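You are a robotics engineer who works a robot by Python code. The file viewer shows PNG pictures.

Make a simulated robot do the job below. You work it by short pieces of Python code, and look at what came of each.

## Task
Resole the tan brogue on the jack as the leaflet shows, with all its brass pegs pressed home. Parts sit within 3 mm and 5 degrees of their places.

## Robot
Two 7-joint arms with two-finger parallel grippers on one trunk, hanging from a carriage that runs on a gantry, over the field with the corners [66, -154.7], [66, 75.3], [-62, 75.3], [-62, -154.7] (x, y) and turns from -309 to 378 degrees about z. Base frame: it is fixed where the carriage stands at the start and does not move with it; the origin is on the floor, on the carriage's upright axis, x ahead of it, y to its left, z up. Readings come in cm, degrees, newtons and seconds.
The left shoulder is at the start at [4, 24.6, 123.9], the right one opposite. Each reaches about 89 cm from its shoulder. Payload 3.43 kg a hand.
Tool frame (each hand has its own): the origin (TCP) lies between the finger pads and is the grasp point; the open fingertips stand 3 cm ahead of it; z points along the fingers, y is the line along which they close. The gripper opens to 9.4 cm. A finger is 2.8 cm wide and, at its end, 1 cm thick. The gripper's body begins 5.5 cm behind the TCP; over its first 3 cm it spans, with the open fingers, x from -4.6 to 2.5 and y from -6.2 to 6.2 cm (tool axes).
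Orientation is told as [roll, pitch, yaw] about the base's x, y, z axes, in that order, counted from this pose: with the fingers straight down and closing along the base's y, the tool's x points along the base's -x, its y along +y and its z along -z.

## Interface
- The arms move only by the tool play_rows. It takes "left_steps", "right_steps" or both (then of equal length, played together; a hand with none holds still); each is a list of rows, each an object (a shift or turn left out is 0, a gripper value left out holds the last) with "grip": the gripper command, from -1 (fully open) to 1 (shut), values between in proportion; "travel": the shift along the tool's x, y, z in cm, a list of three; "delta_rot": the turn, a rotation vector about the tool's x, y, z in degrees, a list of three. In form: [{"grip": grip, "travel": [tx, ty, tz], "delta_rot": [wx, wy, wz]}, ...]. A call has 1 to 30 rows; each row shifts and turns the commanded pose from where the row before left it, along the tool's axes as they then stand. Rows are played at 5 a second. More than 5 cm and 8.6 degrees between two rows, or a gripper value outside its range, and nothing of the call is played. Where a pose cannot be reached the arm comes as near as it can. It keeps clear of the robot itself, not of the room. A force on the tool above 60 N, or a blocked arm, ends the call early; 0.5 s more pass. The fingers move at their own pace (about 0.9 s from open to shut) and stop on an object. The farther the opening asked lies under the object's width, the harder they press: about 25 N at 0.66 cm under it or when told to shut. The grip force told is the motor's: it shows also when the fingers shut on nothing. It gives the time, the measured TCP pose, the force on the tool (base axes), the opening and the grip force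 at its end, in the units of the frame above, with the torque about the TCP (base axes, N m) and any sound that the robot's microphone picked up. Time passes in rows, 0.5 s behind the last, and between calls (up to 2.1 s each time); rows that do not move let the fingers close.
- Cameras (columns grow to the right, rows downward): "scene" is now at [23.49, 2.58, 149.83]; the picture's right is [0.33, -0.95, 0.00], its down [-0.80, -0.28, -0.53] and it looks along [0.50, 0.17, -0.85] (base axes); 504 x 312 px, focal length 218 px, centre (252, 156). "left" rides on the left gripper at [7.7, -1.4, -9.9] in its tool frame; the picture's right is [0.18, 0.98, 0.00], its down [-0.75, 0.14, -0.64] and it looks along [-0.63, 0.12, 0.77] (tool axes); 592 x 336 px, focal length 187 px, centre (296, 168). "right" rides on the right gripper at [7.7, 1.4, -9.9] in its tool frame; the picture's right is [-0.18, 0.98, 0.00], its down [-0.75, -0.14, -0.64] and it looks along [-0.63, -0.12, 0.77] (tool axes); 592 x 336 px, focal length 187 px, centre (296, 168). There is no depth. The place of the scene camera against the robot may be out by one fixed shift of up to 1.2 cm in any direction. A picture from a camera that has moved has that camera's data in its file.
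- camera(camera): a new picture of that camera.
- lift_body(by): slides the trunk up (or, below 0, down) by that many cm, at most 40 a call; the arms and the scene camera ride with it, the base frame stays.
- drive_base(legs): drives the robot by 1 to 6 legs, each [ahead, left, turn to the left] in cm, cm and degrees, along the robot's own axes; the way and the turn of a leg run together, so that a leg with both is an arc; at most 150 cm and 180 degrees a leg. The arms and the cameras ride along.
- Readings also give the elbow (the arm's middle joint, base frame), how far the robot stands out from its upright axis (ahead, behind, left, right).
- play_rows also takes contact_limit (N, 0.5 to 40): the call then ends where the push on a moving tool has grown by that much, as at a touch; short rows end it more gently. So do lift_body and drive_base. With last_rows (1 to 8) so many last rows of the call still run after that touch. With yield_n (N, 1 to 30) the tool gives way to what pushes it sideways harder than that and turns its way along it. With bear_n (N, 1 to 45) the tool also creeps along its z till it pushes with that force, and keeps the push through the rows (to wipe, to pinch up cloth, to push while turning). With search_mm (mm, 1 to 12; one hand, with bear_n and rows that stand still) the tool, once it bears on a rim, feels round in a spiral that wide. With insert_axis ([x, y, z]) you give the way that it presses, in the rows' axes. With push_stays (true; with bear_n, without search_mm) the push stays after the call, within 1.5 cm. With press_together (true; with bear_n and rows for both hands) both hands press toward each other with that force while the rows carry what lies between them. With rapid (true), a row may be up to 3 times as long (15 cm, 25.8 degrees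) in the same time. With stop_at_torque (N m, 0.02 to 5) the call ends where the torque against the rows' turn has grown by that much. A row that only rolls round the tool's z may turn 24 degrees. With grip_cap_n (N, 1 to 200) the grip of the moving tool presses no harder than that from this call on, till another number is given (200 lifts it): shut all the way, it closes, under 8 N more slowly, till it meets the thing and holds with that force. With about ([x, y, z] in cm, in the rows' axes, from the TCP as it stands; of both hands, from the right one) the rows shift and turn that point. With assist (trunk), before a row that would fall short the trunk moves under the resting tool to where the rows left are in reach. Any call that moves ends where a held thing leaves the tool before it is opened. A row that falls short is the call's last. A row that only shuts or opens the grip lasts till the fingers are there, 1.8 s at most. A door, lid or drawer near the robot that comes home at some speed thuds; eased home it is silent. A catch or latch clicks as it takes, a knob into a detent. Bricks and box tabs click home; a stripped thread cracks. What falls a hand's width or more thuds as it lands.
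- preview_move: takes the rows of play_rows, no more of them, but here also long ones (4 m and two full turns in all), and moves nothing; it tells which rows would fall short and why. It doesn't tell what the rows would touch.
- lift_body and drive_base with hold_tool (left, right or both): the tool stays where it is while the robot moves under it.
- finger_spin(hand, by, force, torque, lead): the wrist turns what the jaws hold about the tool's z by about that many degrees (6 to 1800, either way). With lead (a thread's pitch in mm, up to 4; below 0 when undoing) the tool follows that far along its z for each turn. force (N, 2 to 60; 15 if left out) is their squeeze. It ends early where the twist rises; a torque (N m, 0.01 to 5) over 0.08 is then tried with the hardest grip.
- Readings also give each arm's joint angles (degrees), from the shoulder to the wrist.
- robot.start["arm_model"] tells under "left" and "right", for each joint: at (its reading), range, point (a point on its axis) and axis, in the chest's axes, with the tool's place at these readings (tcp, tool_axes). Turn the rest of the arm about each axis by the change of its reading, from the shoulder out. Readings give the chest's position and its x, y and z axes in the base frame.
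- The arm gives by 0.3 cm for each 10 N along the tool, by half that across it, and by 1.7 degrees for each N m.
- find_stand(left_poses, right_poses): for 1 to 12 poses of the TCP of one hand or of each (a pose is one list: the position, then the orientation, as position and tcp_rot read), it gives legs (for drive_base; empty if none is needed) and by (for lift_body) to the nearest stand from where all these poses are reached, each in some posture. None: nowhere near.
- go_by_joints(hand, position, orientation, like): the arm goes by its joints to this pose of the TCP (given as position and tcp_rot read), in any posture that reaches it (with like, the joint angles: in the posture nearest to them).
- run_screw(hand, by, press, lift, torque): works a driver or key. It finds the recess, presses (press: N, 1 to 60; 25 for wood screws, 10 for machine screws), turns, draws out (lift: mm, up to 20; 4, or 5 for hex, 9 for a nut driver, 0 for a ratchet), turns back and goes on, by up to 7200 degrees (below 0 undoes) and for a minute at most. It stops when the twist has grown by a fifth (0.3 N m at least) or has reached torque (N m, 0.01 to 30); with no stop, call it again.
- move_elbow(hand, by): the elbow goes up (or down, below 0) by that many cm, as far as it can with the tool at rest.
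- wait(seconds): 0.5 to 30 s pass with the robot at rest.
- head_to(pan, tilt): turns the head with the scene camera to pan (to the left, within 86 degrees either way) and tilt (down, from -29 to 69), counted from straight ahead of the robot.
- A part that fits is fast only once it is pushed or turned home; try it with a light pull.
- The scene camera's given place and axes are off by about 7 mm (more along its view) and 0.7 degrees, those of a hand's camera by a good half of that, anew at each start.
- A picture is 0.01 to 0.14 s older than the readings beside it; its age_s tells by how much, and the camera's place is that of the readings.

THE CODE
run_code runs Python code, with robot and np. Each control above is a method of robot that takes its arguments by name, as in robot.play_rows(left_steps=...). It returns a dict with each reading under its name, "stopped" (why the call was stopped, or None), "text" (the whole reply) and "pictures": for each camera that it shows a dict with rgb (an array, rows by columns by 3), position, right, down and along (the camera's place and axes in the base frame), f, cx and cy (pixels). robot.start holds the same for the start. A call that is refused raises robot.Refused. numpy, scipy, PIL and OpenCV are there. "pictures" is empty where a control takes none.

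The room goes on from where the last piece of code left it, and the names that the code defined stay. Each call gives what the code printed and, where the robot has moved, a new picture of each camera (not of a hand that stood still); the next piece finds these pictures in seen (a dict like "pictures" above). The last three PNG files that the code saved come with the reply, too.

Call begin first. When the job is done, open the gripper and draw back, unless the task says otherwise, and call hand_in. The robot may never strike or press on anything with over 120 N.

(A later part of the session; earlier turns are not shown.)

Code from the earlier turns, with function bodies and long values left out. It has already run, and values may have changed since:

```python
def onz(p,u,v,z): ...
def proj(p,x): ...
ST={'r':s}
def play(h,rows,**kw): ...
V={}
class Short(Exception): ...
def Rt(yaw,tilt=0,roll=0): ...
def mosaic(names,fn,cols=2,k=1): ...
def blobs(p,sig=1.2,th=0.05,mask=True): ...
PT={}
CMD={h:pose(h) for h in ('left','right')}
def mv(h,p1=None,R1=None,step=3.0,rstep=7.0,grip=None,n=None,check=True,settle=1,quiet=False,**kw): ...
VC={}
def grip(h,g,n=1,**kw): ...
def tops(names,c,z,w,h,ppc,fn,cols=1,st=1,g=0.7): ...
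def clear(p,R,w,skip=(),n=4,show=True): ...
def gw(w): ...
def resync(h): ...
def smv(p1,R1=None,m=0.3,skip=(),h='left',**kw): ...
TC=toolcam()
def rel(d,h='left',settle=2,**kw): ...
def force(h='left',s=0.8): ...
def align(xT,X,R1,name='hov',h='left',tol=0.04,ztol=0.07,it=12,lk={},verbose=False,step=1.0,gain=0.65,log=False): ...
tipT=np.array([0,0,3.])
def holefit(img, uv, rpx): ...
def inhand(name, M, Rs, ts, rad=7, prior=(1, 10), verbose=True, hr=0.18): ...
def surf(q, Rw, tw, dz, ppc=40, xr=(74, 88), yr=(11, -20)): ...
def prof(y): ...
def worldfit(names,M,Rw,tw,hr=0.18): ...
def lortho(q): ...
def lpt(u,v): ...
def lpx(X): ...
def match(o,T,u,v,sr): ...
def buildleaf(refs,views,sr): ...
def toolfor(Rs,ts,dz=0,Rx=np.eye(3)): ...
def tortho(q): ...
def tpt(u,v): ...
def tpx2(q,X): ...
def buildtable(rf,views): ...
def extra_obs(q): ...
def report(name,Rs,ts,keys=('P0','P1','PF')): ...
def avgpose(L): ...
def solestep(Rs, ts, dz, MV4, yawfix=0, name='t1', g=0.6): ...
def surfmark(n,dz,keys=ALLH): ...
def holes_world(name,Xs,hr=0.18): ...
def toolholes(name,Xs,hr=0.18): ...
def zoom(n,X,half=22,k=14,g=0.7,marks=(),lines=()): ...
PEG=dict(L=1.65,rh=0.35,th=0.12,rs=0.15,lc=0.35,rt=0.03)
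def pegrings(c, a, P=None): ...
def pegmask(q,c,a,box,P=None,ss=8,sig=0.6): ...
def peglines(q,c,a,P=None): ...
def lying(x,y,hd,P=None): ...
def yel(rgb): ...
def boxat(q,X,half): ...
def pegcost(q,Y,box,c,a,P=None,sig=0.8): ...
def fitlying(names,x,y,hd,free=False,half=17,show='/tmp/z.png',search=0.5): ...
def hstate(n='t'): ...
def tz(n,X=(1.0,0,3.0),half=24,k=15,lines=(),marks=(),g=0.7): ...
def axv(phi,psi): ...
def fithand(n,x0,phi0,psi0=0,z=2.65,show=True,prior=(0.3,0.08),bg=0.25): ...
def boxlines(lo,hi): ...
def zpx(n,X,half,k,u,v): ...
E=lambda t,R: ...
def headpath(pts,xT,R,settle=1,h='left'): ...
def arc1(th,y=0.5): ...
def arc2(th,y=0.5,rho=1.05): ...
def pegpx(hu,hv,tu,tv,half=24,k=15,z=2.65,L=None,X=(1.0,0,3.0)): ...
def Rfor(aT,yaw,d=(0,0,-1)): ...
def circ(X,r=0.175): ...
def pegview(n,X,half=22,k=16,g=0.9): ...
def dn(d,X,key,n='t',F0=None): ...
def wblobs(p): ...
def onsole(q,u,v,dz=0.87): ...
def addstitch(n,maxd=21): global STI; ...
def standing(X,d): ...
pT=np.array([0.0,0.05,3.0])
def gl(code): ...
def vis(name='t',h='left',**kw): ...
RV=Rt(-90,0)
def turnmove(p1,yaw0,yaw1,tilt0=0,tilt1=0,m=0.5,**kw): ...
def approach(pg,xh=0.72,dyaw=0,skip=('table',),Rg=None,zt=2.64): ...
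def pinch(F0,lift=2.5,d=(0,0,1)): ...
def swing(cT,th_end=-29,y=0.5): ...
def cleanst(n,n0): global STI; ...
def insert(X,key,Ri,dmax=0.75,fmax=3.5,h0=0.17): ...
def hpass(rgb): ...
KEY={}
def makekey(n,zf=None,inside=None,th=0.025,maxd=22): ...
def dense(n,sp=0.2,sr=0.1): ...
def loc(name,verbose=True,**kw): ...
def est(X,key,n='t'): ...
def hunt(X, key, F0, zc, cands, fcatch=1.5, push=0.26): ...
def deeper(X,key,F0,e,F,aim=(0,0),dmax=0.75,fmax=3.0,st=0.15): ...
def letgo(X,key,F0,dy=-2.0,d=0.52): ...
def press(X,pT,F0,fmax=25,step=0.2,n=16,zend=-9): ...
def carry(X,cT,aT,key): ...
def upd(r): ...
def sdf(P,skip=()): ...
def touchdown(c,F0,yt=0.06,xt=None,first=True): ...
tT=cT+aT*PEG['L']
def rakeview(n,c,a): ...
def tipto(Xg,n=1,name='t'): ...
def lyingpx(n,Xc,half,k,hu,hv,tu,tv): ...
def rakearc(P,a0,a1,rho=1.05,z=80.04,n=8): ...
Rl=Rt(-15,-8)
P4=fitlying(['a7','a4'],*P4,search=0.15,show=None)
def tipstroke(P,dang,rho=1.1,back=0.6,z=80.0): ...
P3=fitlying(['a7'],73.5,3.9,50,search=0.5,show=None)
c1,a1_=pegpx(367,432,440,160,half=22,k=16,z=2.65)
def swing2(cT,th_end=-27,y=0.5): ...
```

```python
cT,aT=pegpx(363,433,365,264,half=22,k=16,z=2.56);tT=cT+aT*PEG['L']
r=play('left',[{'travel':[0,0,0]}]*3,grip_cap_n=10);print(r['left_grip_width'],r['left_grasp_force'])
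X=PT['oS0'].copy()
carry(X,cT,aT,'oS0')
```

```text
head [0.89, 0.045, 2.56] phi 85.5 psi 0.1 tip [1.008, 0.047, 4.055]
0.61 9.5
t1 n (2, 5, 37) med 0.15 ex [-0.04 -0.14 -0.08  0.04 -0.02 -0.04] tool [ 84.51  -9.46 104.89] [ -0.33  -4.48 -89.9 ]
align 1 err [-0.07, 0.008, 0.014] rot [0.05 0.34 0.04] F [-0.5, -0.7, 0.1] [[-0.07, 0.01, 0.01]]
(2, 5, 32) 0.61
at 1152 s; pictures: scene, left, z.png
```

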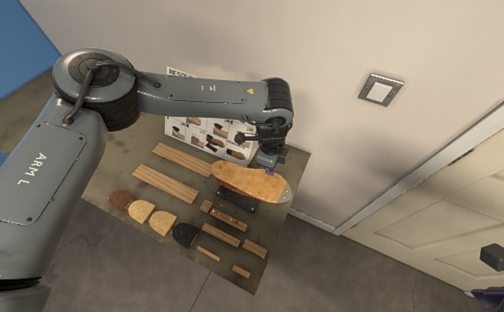

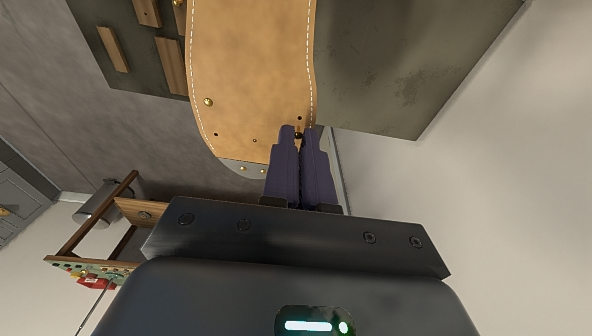

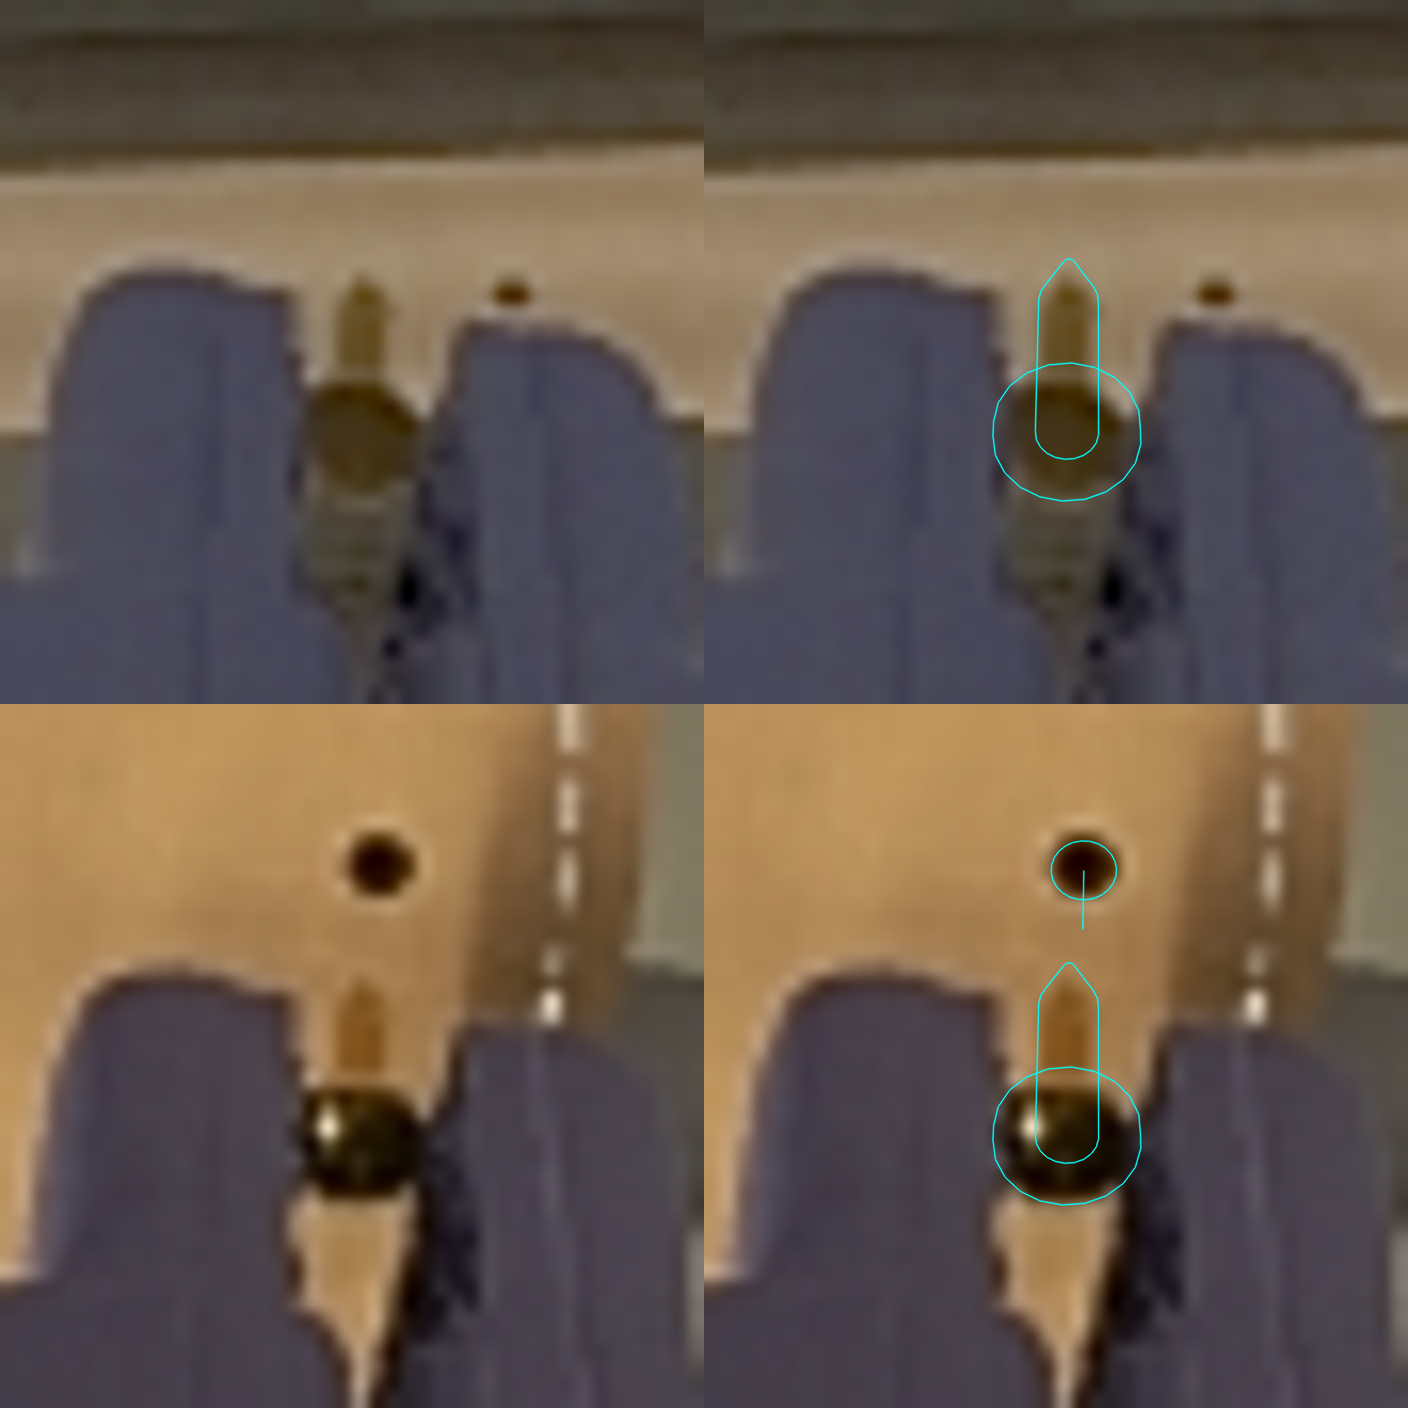

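```python
cT,aT=pegpx(362,437,364,269,half=22,k=16,z=2.56);tT=cT+aT*PEG['L'];Ri=Rfor(aT,-90)
def holehere(X,n='hov'):
    uv=proj(VC[n],X);B=blobs(V[n],mask=False);j=np.linalg.norm(B[:,:2]-uv,axis=1).argmin();Xp=onz(VC[n],*B[j,:2],X[2]);print('hole offset',(Xp-X).round(3));return Xp
makekey('hov');X=holehere(X)
t,R=align(tT,X+[0,0,0.5],Ri,log=True,tol=0.06,it=4)
e,F,F0=insert(X,'oS0',Ri,dmax=0.65,fmax=3.0)
```

```text
head [0.868, 0.045, 2.56] phi 85.7 psi 0.1 tip [0.98, 0.047, 4.056]
key points 3629
hole offset [-0.01  0.03  0.  ]
align 4 err [-0.068, 0.012, 0.023] rot [-0.12  0.28  0.08] F [-0.1, -0.2, -0.4] [[0.07, -0.04, 0.01], [0.08, -0.04, 0.02], [-0.02, -0.09, 0.01], [-0.07, 0.01, 0.02]]
align 8 err [-0.015, -0.03, -0.077] rot [-0.11  0.32  0.06] F [0.4, 0.5, 0.3] [[0.06, 0.02, 0.04], [-0.03, -0.04, 0.03], [-0.03, -0.03, 0.03], [-0.08, 0.08, 0.02], [-0.07, 0.07, 0.03], [0.09, 0.01, 0.05], [0.07, 0.02, -0.07], [-0.02, -0.03, -0.08]]
tip-hole [-0.027, -0.024, -0.315] F [ 0.18 -0.05  0.14] w 0.61 (1, 5, 23, 3486, 0.91) None
tip-hole [0.048, 0.0, -0.388] F [-0.4   0.22  2.17] w 0.61 (1, 5, 23, 3471, 0.94) None
tip-hole [0.068, 0.006, -0.459] F [-0.29 -0.14  3.79] w 0.61 (1, 5, 23, 3475, 0.94) None
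at 1163 s; pictures: scene, left, z.png
```

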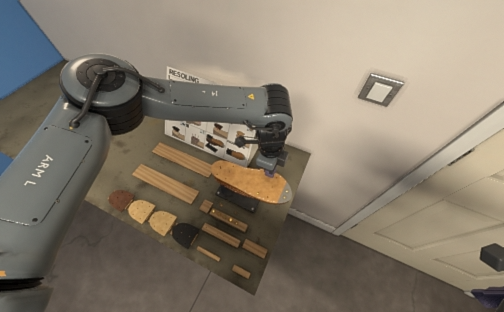

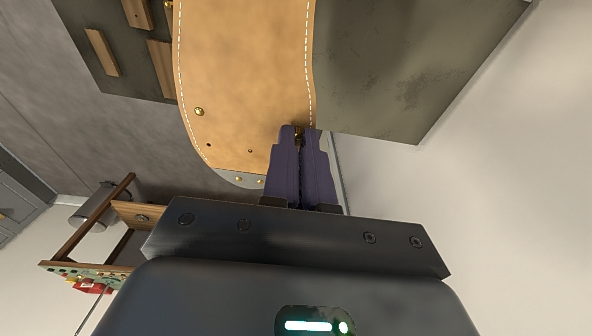

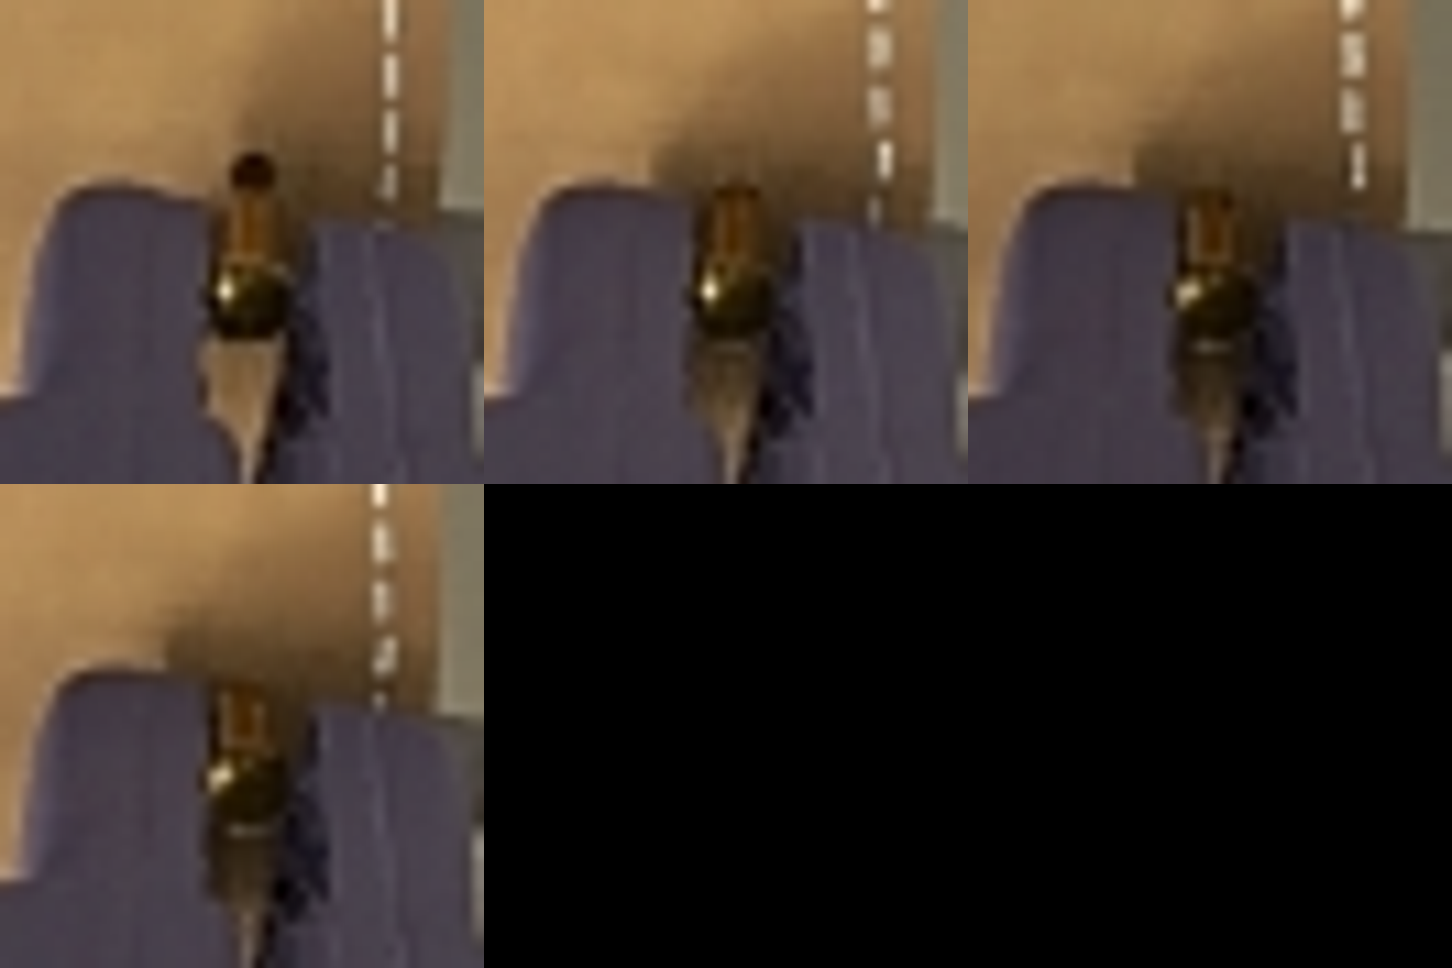

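```python
e,F=dn([-0.07,0,-0.14],X,'oS0','t',F0)
letgo(X,'oS0',F0,dy=-1.5,d=0.5)
```

```text
tip-hole [0.06, -0.037, -0.576] F [0.2  0.26 4.93] w 0.61 (1, 5, 26, 3469, 0.95) None
1.71 [ 0.03 -0.26  0.77]
t n (2, 6, 40) med 0.13 ex [-0.07 -0.06 -0.05 -0.03  0.03  0.  ] tool [ 84.4  -10.35 103.48] [ -0.15  -0.08 -90.02]
at 1168 s; pictures: scene, left, z.png
```

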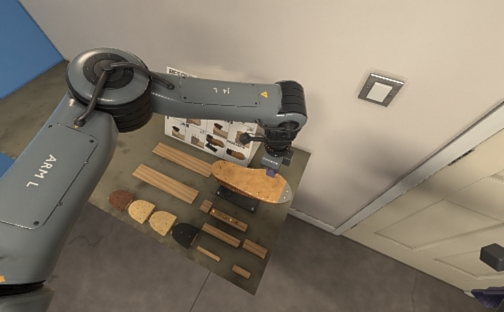

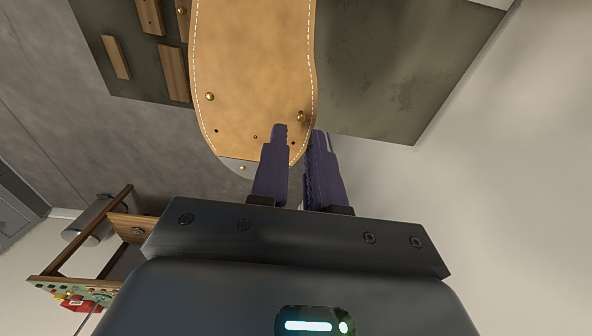

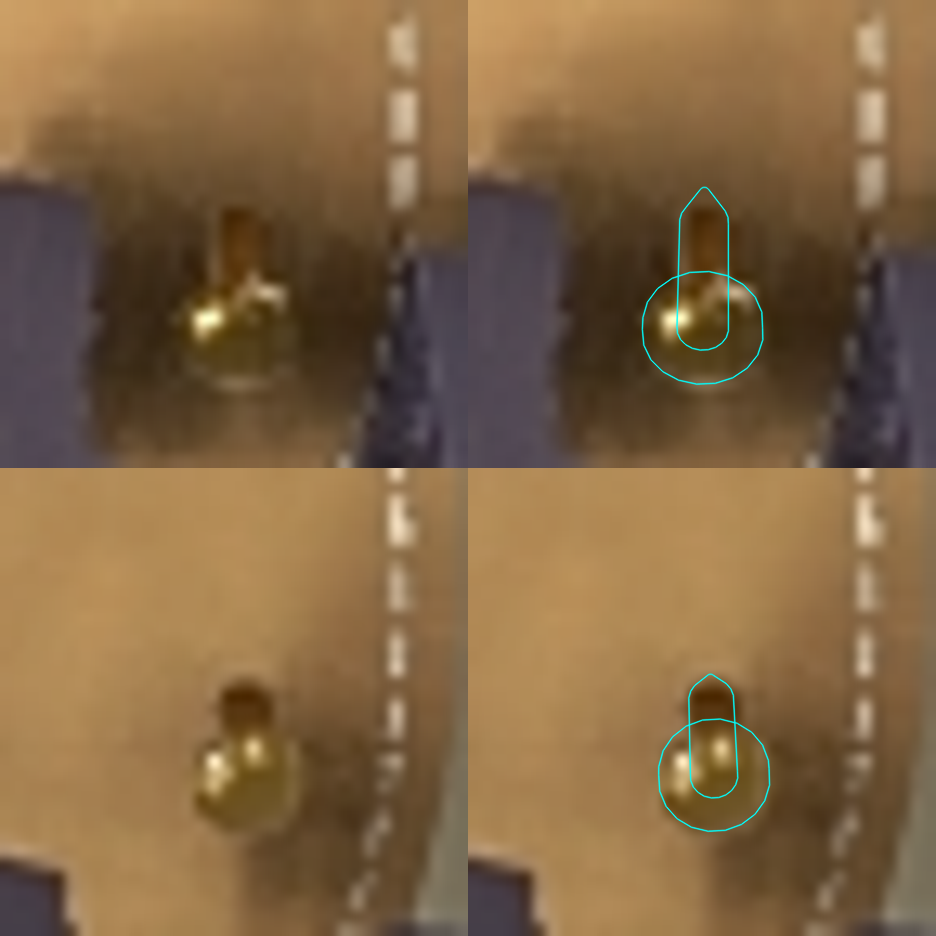

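```python
def presshome(X,pT,h0=1.4,fmax=21,step=0.17,dx=-0.04):
    if ST['r']['left_grip_width']>0.1: grip('left',1,grip_cap_n=200)
    smv(X+[0,0,h0+0.7]-CMD['left'][1]@pT,step=1.5)
    t,R=align(pT,X+[dx,0,h0],CMD['left'][1],tol=0.08,ztol=0.1,it=4)
    F0=force(s=0.6);e,F=press(X,pT,F0,fmax=fmax,step=step,n=20)
    r=rel([0,0,2.6],n=4);resync('left');vis('t');CMD['left']=(CMD['left'][0],CMD['left'][1]);return e,F
presshome(X,pT)
smv(PT['oS1']+[0,0,2]-RV@pT,RV,step=2)
presshome(PT['oS1'],pT,h0=0.45)
smv(np.array([80.7,-13,100.5])-Rt(-90,-25)@pT,Rt(-90,-25),step=1.5,settle=2);vis('t',verbose=True)
mosaic([zoom('t',X_,half=20,k=16,g=0.9,lines=peglines(VC['t'],*standing(X_,1.44))[:1])[0] for X_ in (PT['oS1'],X)],'/tmp/z.png',2)
```

```text
align 2 err [-0.053, 0.028, -0.026] rot [0.04 0.05 0.07] F [-0.1, -0.7, 0.5] 
tips-hole [-0.08, -0.01, 1.18] F [0.1, -0.1, 0.0]  
tips-hole [-0.06, -0.0, 1.06] F [-0.4, 0.0, 1.0]  
tips-hole [-0.08, 0.06, 1.02] F [-0.1, 0.1, 4.4]  
tips-hole [-0.04, 0.06, 0.87] F [-1.1, 0.4, 4.4]  
tips-hole [-0.0, 0.06, 0.78] F [-0.9, 0.1, 5.0]  
tips-hole [-0.04, 0.07, 0.69] F [-1.3, 0.5, 7.4]  
tips-hole [-0.05, 0.06, 0.62] F [-1.7, 1.3, 10.8]  
tips-hole [-0.04, 0.05, 0.57] F [-2.6, 1.8, 13.0]  
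tips-hole [-0.03, 0.05, 0.51] F [-2.9, 2.2, 15.4]  
  ** 1178.2 heard: snap
tips-hole [-0.08, 0.06, 0.17] F [-3.3, 1.6, 11.4]  ['heard: snap']
tips-hole [-0.07, 0.06, 0.13] F [-5.5, 2.5, 14.6]  
tips-hole [-0.07, 0.06, 0.12] F [-7.9, 3.0, 19.5]  
tips-hole [-0.07, 0.06, 0.12] F [-8.4, 3.2, 22.0]  
align 2 err [-0.016, 0.057, -0.09] rot [ 0.01  0.02 -0.07] F [-0.2, -0.7, 1.1] 
tips-hole [-0.05, 0.07, 0.26] F [0.1, 0.6, 0.3]  
tips-hole [-0.1, 0.16, 0.12] F [-0.7, 0.4, 2.5]  
tips-hole [-0.08, 0.13, 0.13] F [-1.4, 3.2, 5.9]  
tips-hole [-0.08, 0.11, 0.12] F [-2.9, 4.1, 10.5]  
tips-hole [-0.07, 0.1, 0.12] F [-4.9, 6.1, 14.2]  
tips-hole [-0.07, 0.1, 0.11] F [-8.0, 5.2, 19.6]  
tips-hole [-0.06, 0.09, 0.1] F [-9.0, 7.2, 22.5]  
t n (2, 0, 32) med 0.2 ex [-0.   -0.05 -0.06 -0.07 -0.06 -0.09] tool [ 80.69 -11.72 103.25] [  0.34 -24.97 -90.3 ]
at 1193 s; pictures: scene, left, z.png
```

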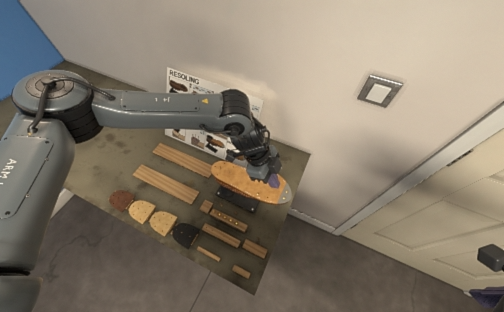

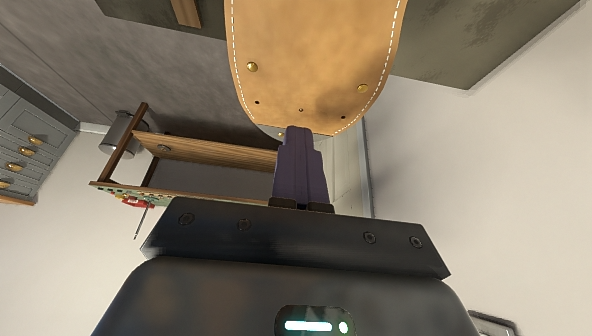

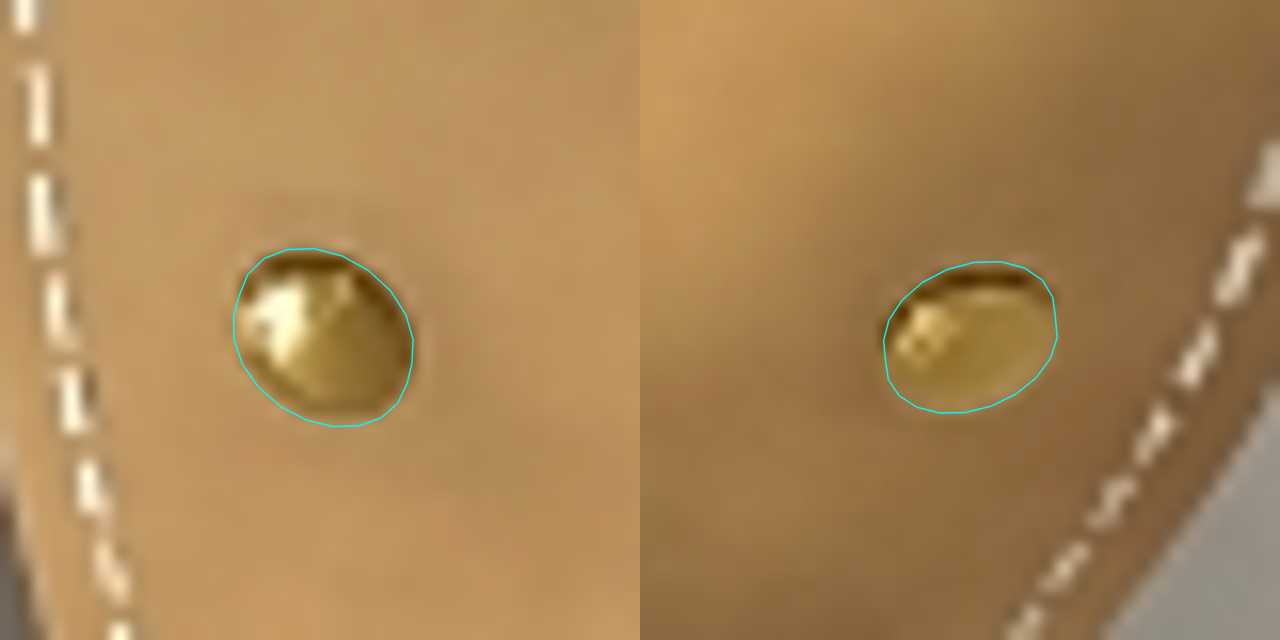

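```python
KEY.clear()
smv([74,-8,106],Rt(-60,-10),step=3)
smv([68,2,101],Rt(0,-12),step=3)
grip('left',gw(1.7))
Rp=Rt(3,-13);cn=np.array([1.35,0.05,3.0])   # low corner, mid between the pads
C0=np.array([72.5,4.35,80.0])
way=[C0+[-2.0,0,8],C0+[-0.9,0,4.4],C0+[-0.4,0,2.4],C0+[-0.05,0,1.1],C0+[0,0,0.4]]
for X_ in way+[C0,C0+[-0.1,0.75,0]]: print(X_,end=' ');clear(X_-Rp@cn,Rp,1.75,skip=('table',),n=3)
smv(way[0]-Rp@cn,Rp,step=2.5,settle=2);vis('t0',verbose=True)
smv(way[1]-Rp@cn,Rp,step=1.5,m=0.2,settle=2);vis('t1',verbose=True)
P3=fitlying(['t0','t1'],*P3,search=0.15)
```

```text
[70.5   4.35 88.  ] [(2.69, 'body', 'shoe'), (3.66, 'fingers', 'lpegs'), (4.24, 'fingers', 'shoe')]
[71.6   4.35 84.4 ] [(0.94, 'body', 'shoe'), (1.77, 'fingers', 'lpegs'), (1.8, 'fingers', 'lrack')]
[72.1   4.35 82.4 ] [(0.87, 'body', 'shoe'), (1.29, 'fingers', 'lrack'), (1.81, 'fingers', 'lpegs')]
[72.45  4.35 81.1 ] [(0.66, 'body', 'shoe'), (1.07, 'fingers', 'toe'), (1.15, 'fingers', 'jack')]
[72.5   4.35 80.4 ] [(0.7, 'body', 'shoe'), (0.92, 'fingers', 'jack'), (1.02, 'fingers', 'toe')]
[72.5   4.35 80.  ] [(0.77, 'body', 'shoe'), (0.92, 'fingers', 'jack'), (1.02, 'fingers', 'toe')]
[72.4  5.1 80. ] [(0.27, 'fingers', 'toe'), (0.89, 'body', 'shoe'), (1.02, 'fingers', 'jack')]
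t0 n (0, 0, 0) med 0.0 ex [0. 0. 0. 0. 0. 0.] tool [71.18  4.14 91.26] [  0.11 -13.08   2.84]
t1 n (0, 0, 0) med 0.0 ex [0. 0. 0. 0. 0. 0.] tool [72.16  4.51 87.56] [  0.07 -13.14   2.93]
peg head [73.377, 4.023, 80.355] hd 51.9 [] cost 0.288
at 1200 s; pictures: scene, left, z.png
```

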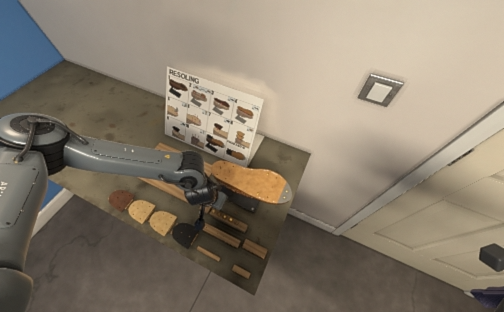

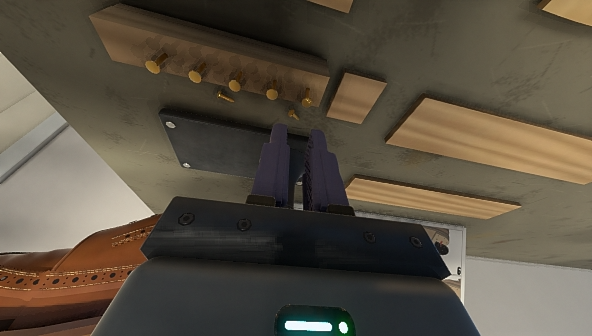

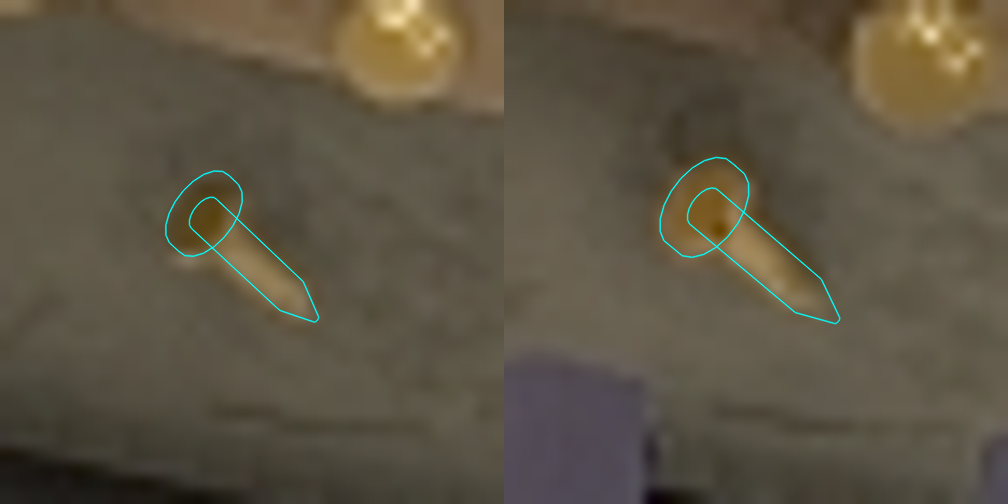

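```python
c,a_=lying(*P3)
for X_ in way[2:]:
    r=mv('left',X_-Rp@cn,Rp,step=0.5,quiet=True,contact_limit=2.5)
    if r['stopped']: break
    F=force(s=0.5);t,R=vis('t');print(VC['t']['n'],'corner',t+R@cn,'head in tool',R.T@(c-t),'F',F)
F0=force()
hT,F=touchdown(c,F0,yt=-0.28)
mosaic([zoom('t',c+[0.3,0.3,0],half=26,k=14,lines=peglines(VC['t'],c,a_))[0]],'/tmp/z.png',1)
```

```text
(0, 0, 0) corner [72.1   4.49 82.38] head in tool [ 0.59 -0.49  5.25] F [ 0.09 -0.22 -0.05]
(0, 0, 0) corner [72.55  4.21 81.11] head in tool [ 0.73 -0.18  3.92] F [ 0.12  0.13 -0.4 ]
(0, 0, 0) corner [72.63  4.45 80.59] head in tool [ 0.69 -0.41  3.39] F [-0.07 -0.19 -0.59]
tip z 80.588 head [ 0.7  -0.41  3.39] F [-0.23  0.23 -0.01] (0, 0, 0)
tip z 80.108 head [ 0.59 -0.38  2.92] F [ 0.55  0.02 -0.06] (0, 0, 0)
tip z 80.053 head [ 0.46 -0.34  2.89] F [-0.45  0.14  0.09] (0, 0, 0)
tip z 80.053 head [ 0.48 -0.32  2.89] F [-1.47  1.01  3.19] (0, 0, 0)
at 1210 s; pictures: scene, left, z.png
```

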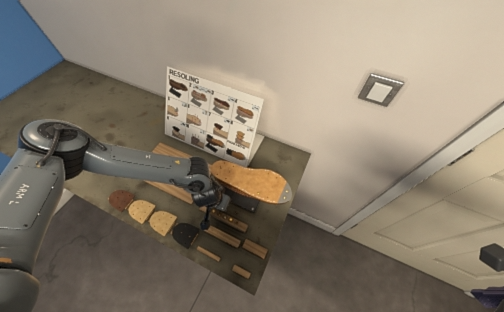

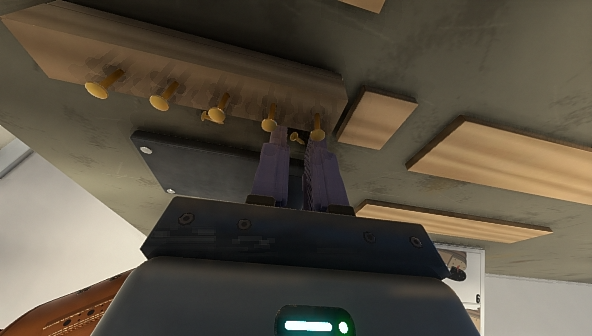

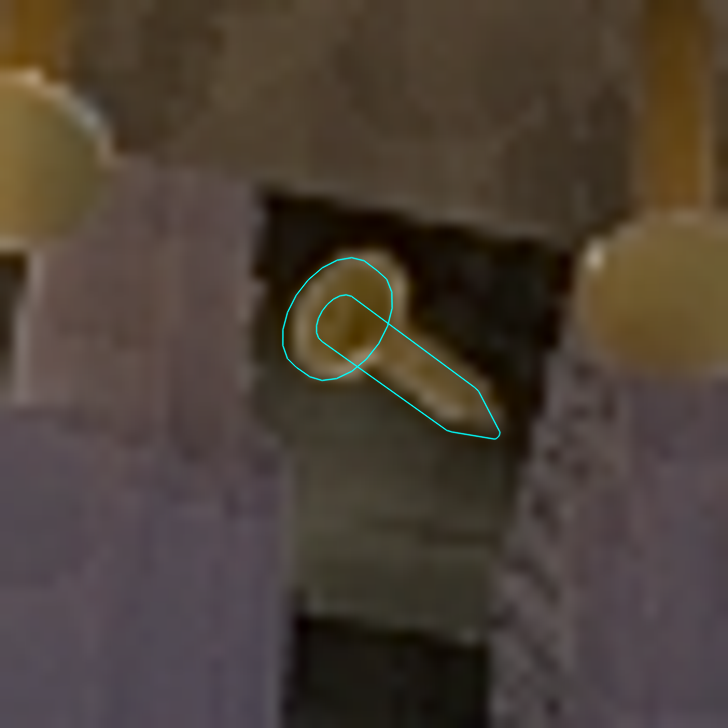

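```python
rel([0,0,0.15],n=1);print(force(s=0.5)-F0)
ims=[]
for i in range(2):
    r=rel([0.0,0.42,0],n=4);t,R=vis('t',sync=False);print('corner',t+R@cn,force(s=0.5)-F0);ims.append(tz('t',X=(0.5,0,3),half=22,k=16,g=0.55))
mosaic(ims,'/tmp/z.png',2)
```

```text
[ 0.39 -0.25  0.18]
corner [72.67  4.62 79.99] [ 0.12 -0.18 -0.21]
corner [72.66  5.15 79.93] [-0.13  0.28 -0.18]
at 1215 s; pictures: scene, left, z.png
```

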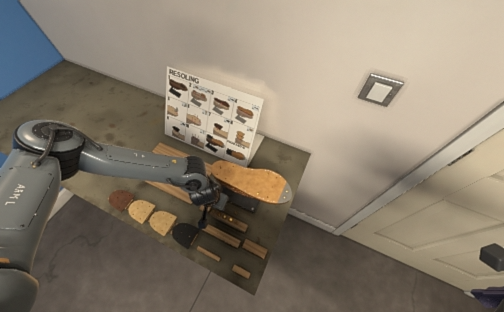

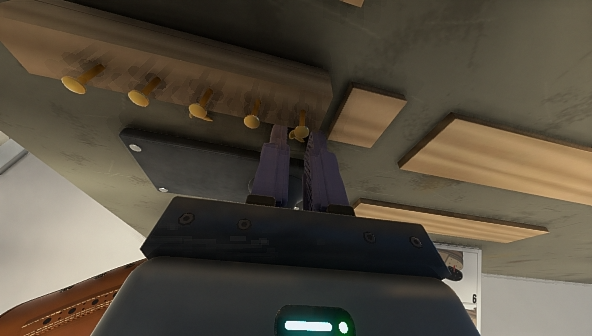

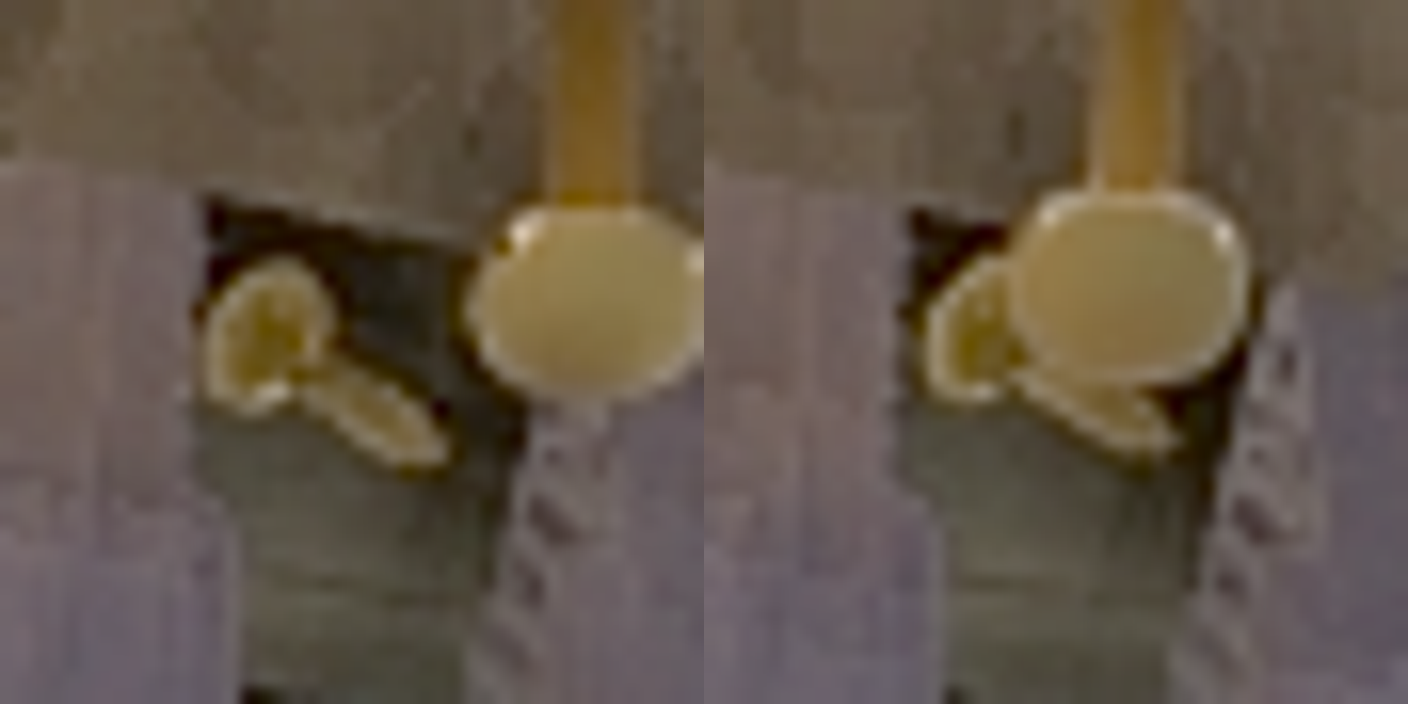

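```python
b_=boxat(TC,(0.5,0,3),22);q=VC['t']
h_=onz(q,b_[0]+288/16,b_[1]+330/16,80.355);t_=onz(q,b_[0]+485/16,b_[1]+447/16,80.06);print(h_,t_,np.linalg.norm(t_-h_))
rel([0,-0.25,0.1],n=2);rel([-0.5,0,2.2],n=3)
Rq=Rt(-12,-26)
smv(np.array([72.6,5.5,84.5])-Rq@cn,Rq,step=1.5,settle=3);grip('left',gw(2.6));vis('t',verbose=True)
P3=fitlying(['t'],h_[0],h_[1],55,search=0.25)
padT=np.array([1.35,1.38,3.0])
for X_ in ([74.1,6.2,80.03],[74.55,4.0,80.03]): clear(np.array(X_)-Rq@padT,Rq,2.65,skip=('table',))
```

```text
[73.18  4.75 80.36] [73.96  5.94 80.06] 1.4489597756064627
t n (0, 2, 0) med 0.09 ex [-0.    0.   -0.02 -0.02  0.03  0.01] tool [72.39  5.41 87.85] [  0.01 -25.79 -12.07]
peg head [73.063, 4.653, 80.355] hd 50.3 [] cost 0.552
[(-0.02, 'fingers', 'jack'), (1.09, 'fingers', 'lrack'), (1.18, 'fingers', 'toe'), (1.19, 'fingers', 'lpegs')]
[(-0.17, 'fingers', 'jack'), (0.83, 'fingers', 'postfoot'), (0.95, 'body', 'shoe'), (1.48, 'fingers', 'lrack')]
at 1219 s; pictures: scene, left, z.png
```

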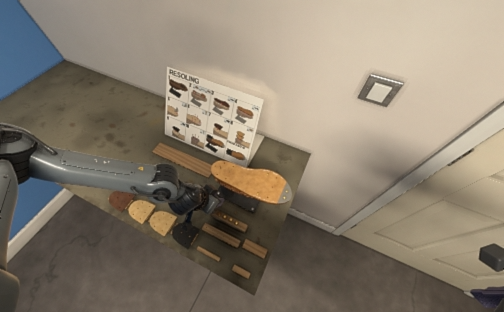

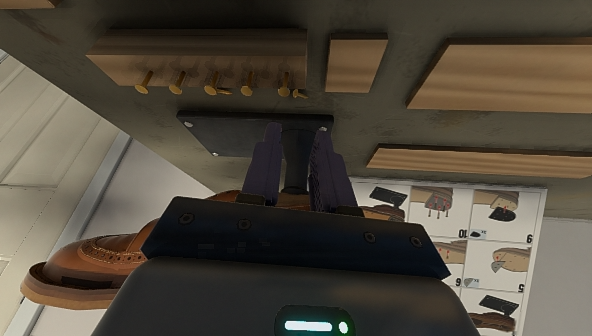

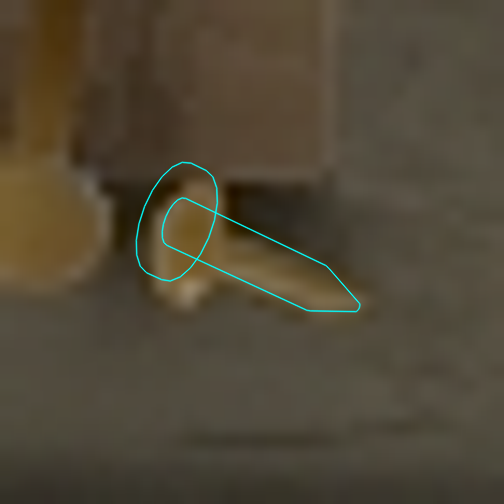

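```python
Rq=Rt(-12,-34)
A0=np.array([73.85,6.25,80.0]);A1=np.array([74.1,4.2,80.0])
for X_ in (A0,A1): clear(np.array(X_)-Rq@padT,Rq,2.65,skip=('table',))
smv(A0+[-0.3,0,2.5]-Rq@padT,Rq,step=1.5,m=0.2,settle=2);vis('t')
align(padT,A0+[0,0,0.5],Rq,tol=0.1,ztol=0.1,it=3);F0=force()
def padto(Xg,n=1,pt=None):
    pt=padT if pt is None else pt
    t,R=vis('t',sync=False);r=rel(np.array(Xg)-(t+R@pt),n=n);t,R=vis('t',sync=False);F=force(s=0.5)-F0;print('pad',(t+R@pt).round(2),'F',F,VC['t']['n'],r['stopped'] or '');return t+R@pt,F
def padtouch(pt=None):
    pt=padT if pt is None else pt
    for i in range(7):
        t,R=vis('t',sync=False);p=t+R@pt;F=force(s=0.5)-F0;print('pad',p.round(2),F)
        if F[2]>0.8 or p[2]<79.8: break
        rel([0,0,-max(0.07,p[2]-80.08)],n=1)
    rel([0,0,0.06+max(F[2],0)*0.03],n=1);return p[2]
zb=padtouch()
im0=zoom('t',[73.7,5,80.2],half=26,k=14,g=0.55)[0]
rel([0.15,-1.1,0],n=8);t,R=vis('t',sync=False);print(t+R@padT,force(s=0.5)-F0)
mosaic([im0,zoom('t',[73.7,5,80.2],half=26,k=14,g=0.55)[0]],'/tmp/z.png',2)
```

```text
[(0.24, 'fingers', 'lpegs'), (0.31, 'fingers', 'jack'), (0.38, 'fingers', 'lrack'), (0.75, 'fingers', 'toe')]
[(0.24, 'fingers', 'jack'), (0.4, 'fingers', 'lpegs'), (0.55, 'fingers', 'lrack'), (1.46, 'fingers', 'postfoot')]
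align 3 err [-0.065, -0.064, 0.039] rot [ 0.23  0.09 -0.05] F [-0.1, -0.5, -0.1] 
pad [73.8   6.17 80.55] [0.49 0.2  0.18]
pad [73.9   6.25 80.06] [0.17 0.32 0.11]
pad [73.9   6.27 80.05] [-0.69  0.35  2.73]
[74.05  5.23 80.06] [0.47 0.19 0.27]
at 1229 s; pictures: scene, left, z.png
```

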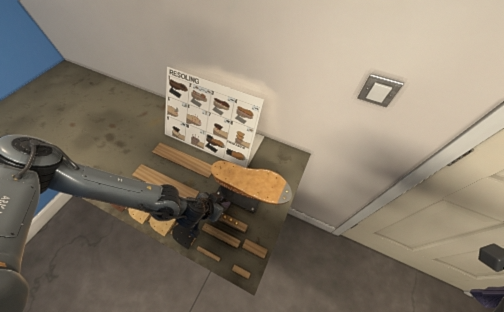

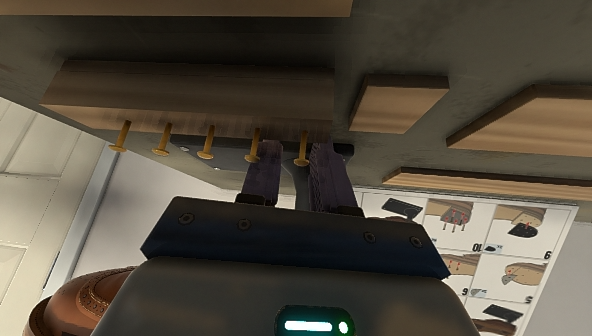

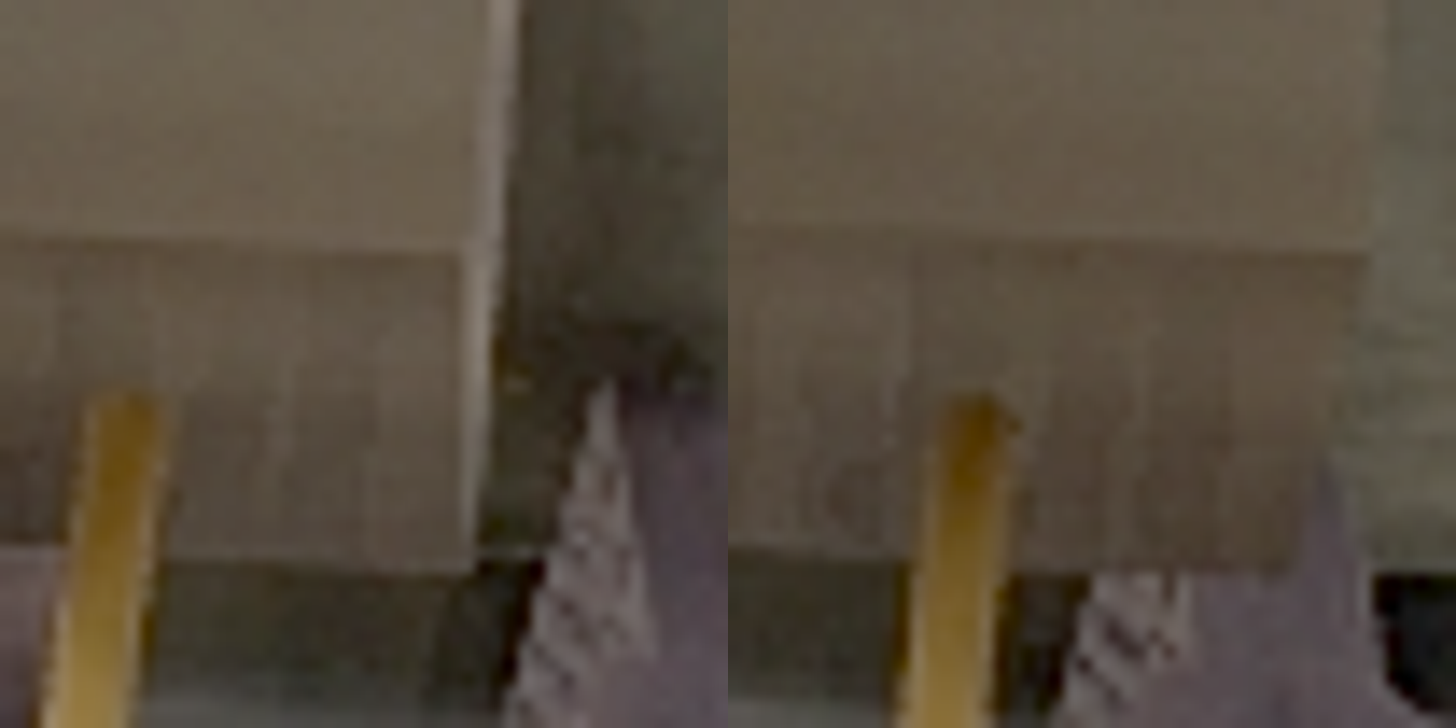

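```python
rel([0.1,-1.0,0],n=8);t,R=vis('t',sync=True);print(t+R@padT,force(s=0.5)-F0)
rel([0,0.3,0.2],n=2);rel([-0.8,0,2.5],n=3)
def alleylook(y,name='a7'):
    smv(np.array([71.3,y,88.3])-Rl@tipT,Rl,step=1.5,settle=3);vis(name,verbose=True)
    tops([name],[73,1],80.25,14,8,90,'/tmp/z1.png')
alleylook(3)
```

```text
[74.1   4.3  80.09] [-1.76  1.94  3.08]
a7 n (4, 13, 0) med 0.04 ex [ 0.07  0.   -0.07  0.    0.01 -0.07] tool [71.1   2.98 91.13] [ -0.19  -7.98 -15.12]
at 1235 s; pictures: scene, left, z1.png
```

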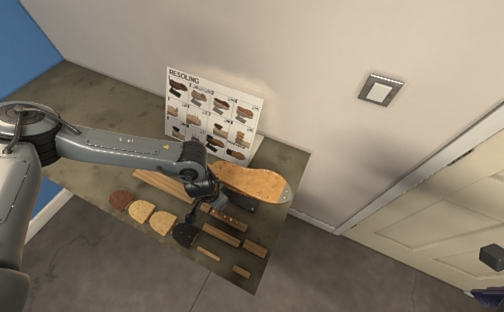

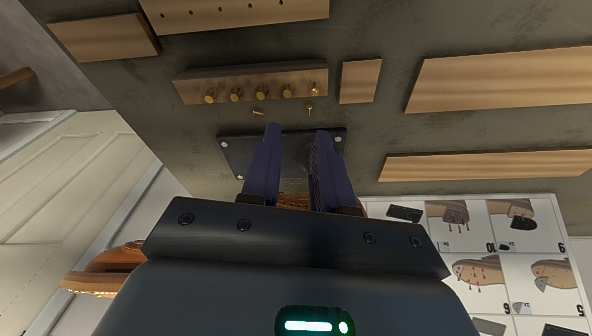

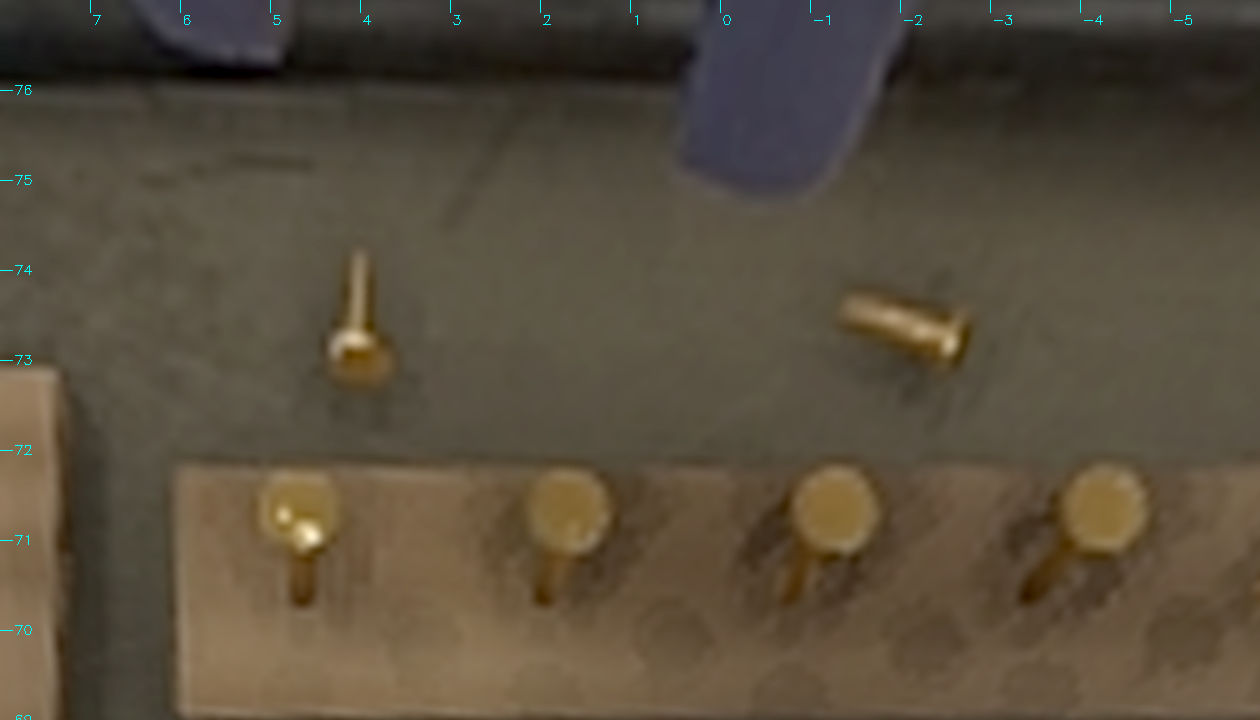

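```python
P3=fitlying(['a7'],72.95,4.0,0,search=0.2,show=None);P4=fitlying(['a7'],*P4,search=0.15,show=None)
Rq=Rt(-7,-31)
path=[[73.55,-0.85,80],[73.6,-1.25,80],[73.9,-2.0,80],[74.05,-3.3,80]]
for X_ in path: clear(np.array(X_)-Rq@padT,Rq,2.65,skip=('table',),n=3)
A0=np.array(path[0],float)
smv(A0+[-1.2,0,5.5]-Rq@padT,Rq,step=1.5,m=0.3)
smv(A0+[-0.3,0,2.5]-Rq@padT,Rq,step=1.5,m=0.2,settle=2);vis('t',verbose=True)
align(padT,A0+[0,0,0.5],Rq,tol=0.1,ztol=0.1,it=3);F0=force()
zb=padtouch();rel([0,0,0.04],n=1)
for i in range(1,4):
    d=np.array(path[i])-path[i-1];r=rel(d,n=max(2,int(np.linalg.norm(d)/0.14)));t,R=vis('t',sync=False);F=force(s=0.5)-F0;print(t+R@padT,F)
    if F[2]>1: rel([0,0,0.03*F[2]+0.03],n=1)
rel([0,0.3,0.2],n=2);rel([-0.8,0,2.5],n=3)
alleylook(0)
```

```text
peg head [72.882, 3.943, 80.355] hd 3.8 [] cost 0.183
peg head [73.057, -2.586, 80.355] hd 65.2 [] cost 0.297
[(0.37, 'fingers', 'jack'), (0.54, 'fingers', 'lpegs'), (0.61, 'fingers', 'lrack')]
[(0.35, 'fingers', 'jack'), (0.62, 'fingers', 'lpegs'), (0.65, 'fingers', 'lrack')]
[(0.19, 'fingers', 'jack'), (0.89, 'fingers', 'lrack'), (0.93, 'fingers', 'lpegs')]
[(0.14, 'fingers', 'jack'), (1.02, 'fingers', 'lrack'), (1.25, 'fingers', 'lpegs')]
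t n (0, 13, 0) med 0.05 ex [ 0.03 -0.03  0.02  0.03 -0.05 -0.08] tool [72.64 -2.12 85.85] [  0.19 -30.89  -6.97]
align 2 err [0.098, -0.034, 0.01] rot [-0.18  0.01  0.19] F [-1.1, 0.1, 0.3] 
pad [73.65 -0.89 80.52] [0.24 0.06 0.01]
pad [73.69 -0.9  80.2 ] [ 0.08 -0.03  0.11]
pad [73.54 -0.91 80.07] [ 0.11 -0.12  0.08]
pad [73.56 -0.91 80.04] [ 0.41 -0.32  2.31]
[73.63 -1.36 80.12] [ 0.3   0.35 -0.2 ]
[73.85 -2.06 80.14] [ 0.43 -0.15  0.  ]
[74.17 -3.36 80.21] [ 0.13 -0.06  0.42]
a7 n (3, 21, 0) med 0.07 ex [ 0.07 -0.05 -0.02  0.01 -0.02 -0.02] tool [70.97  0.05 91.51] [ -0.34  -8.02 -14.61]
at 1256 s; pictures: scene, left, z1.png
```

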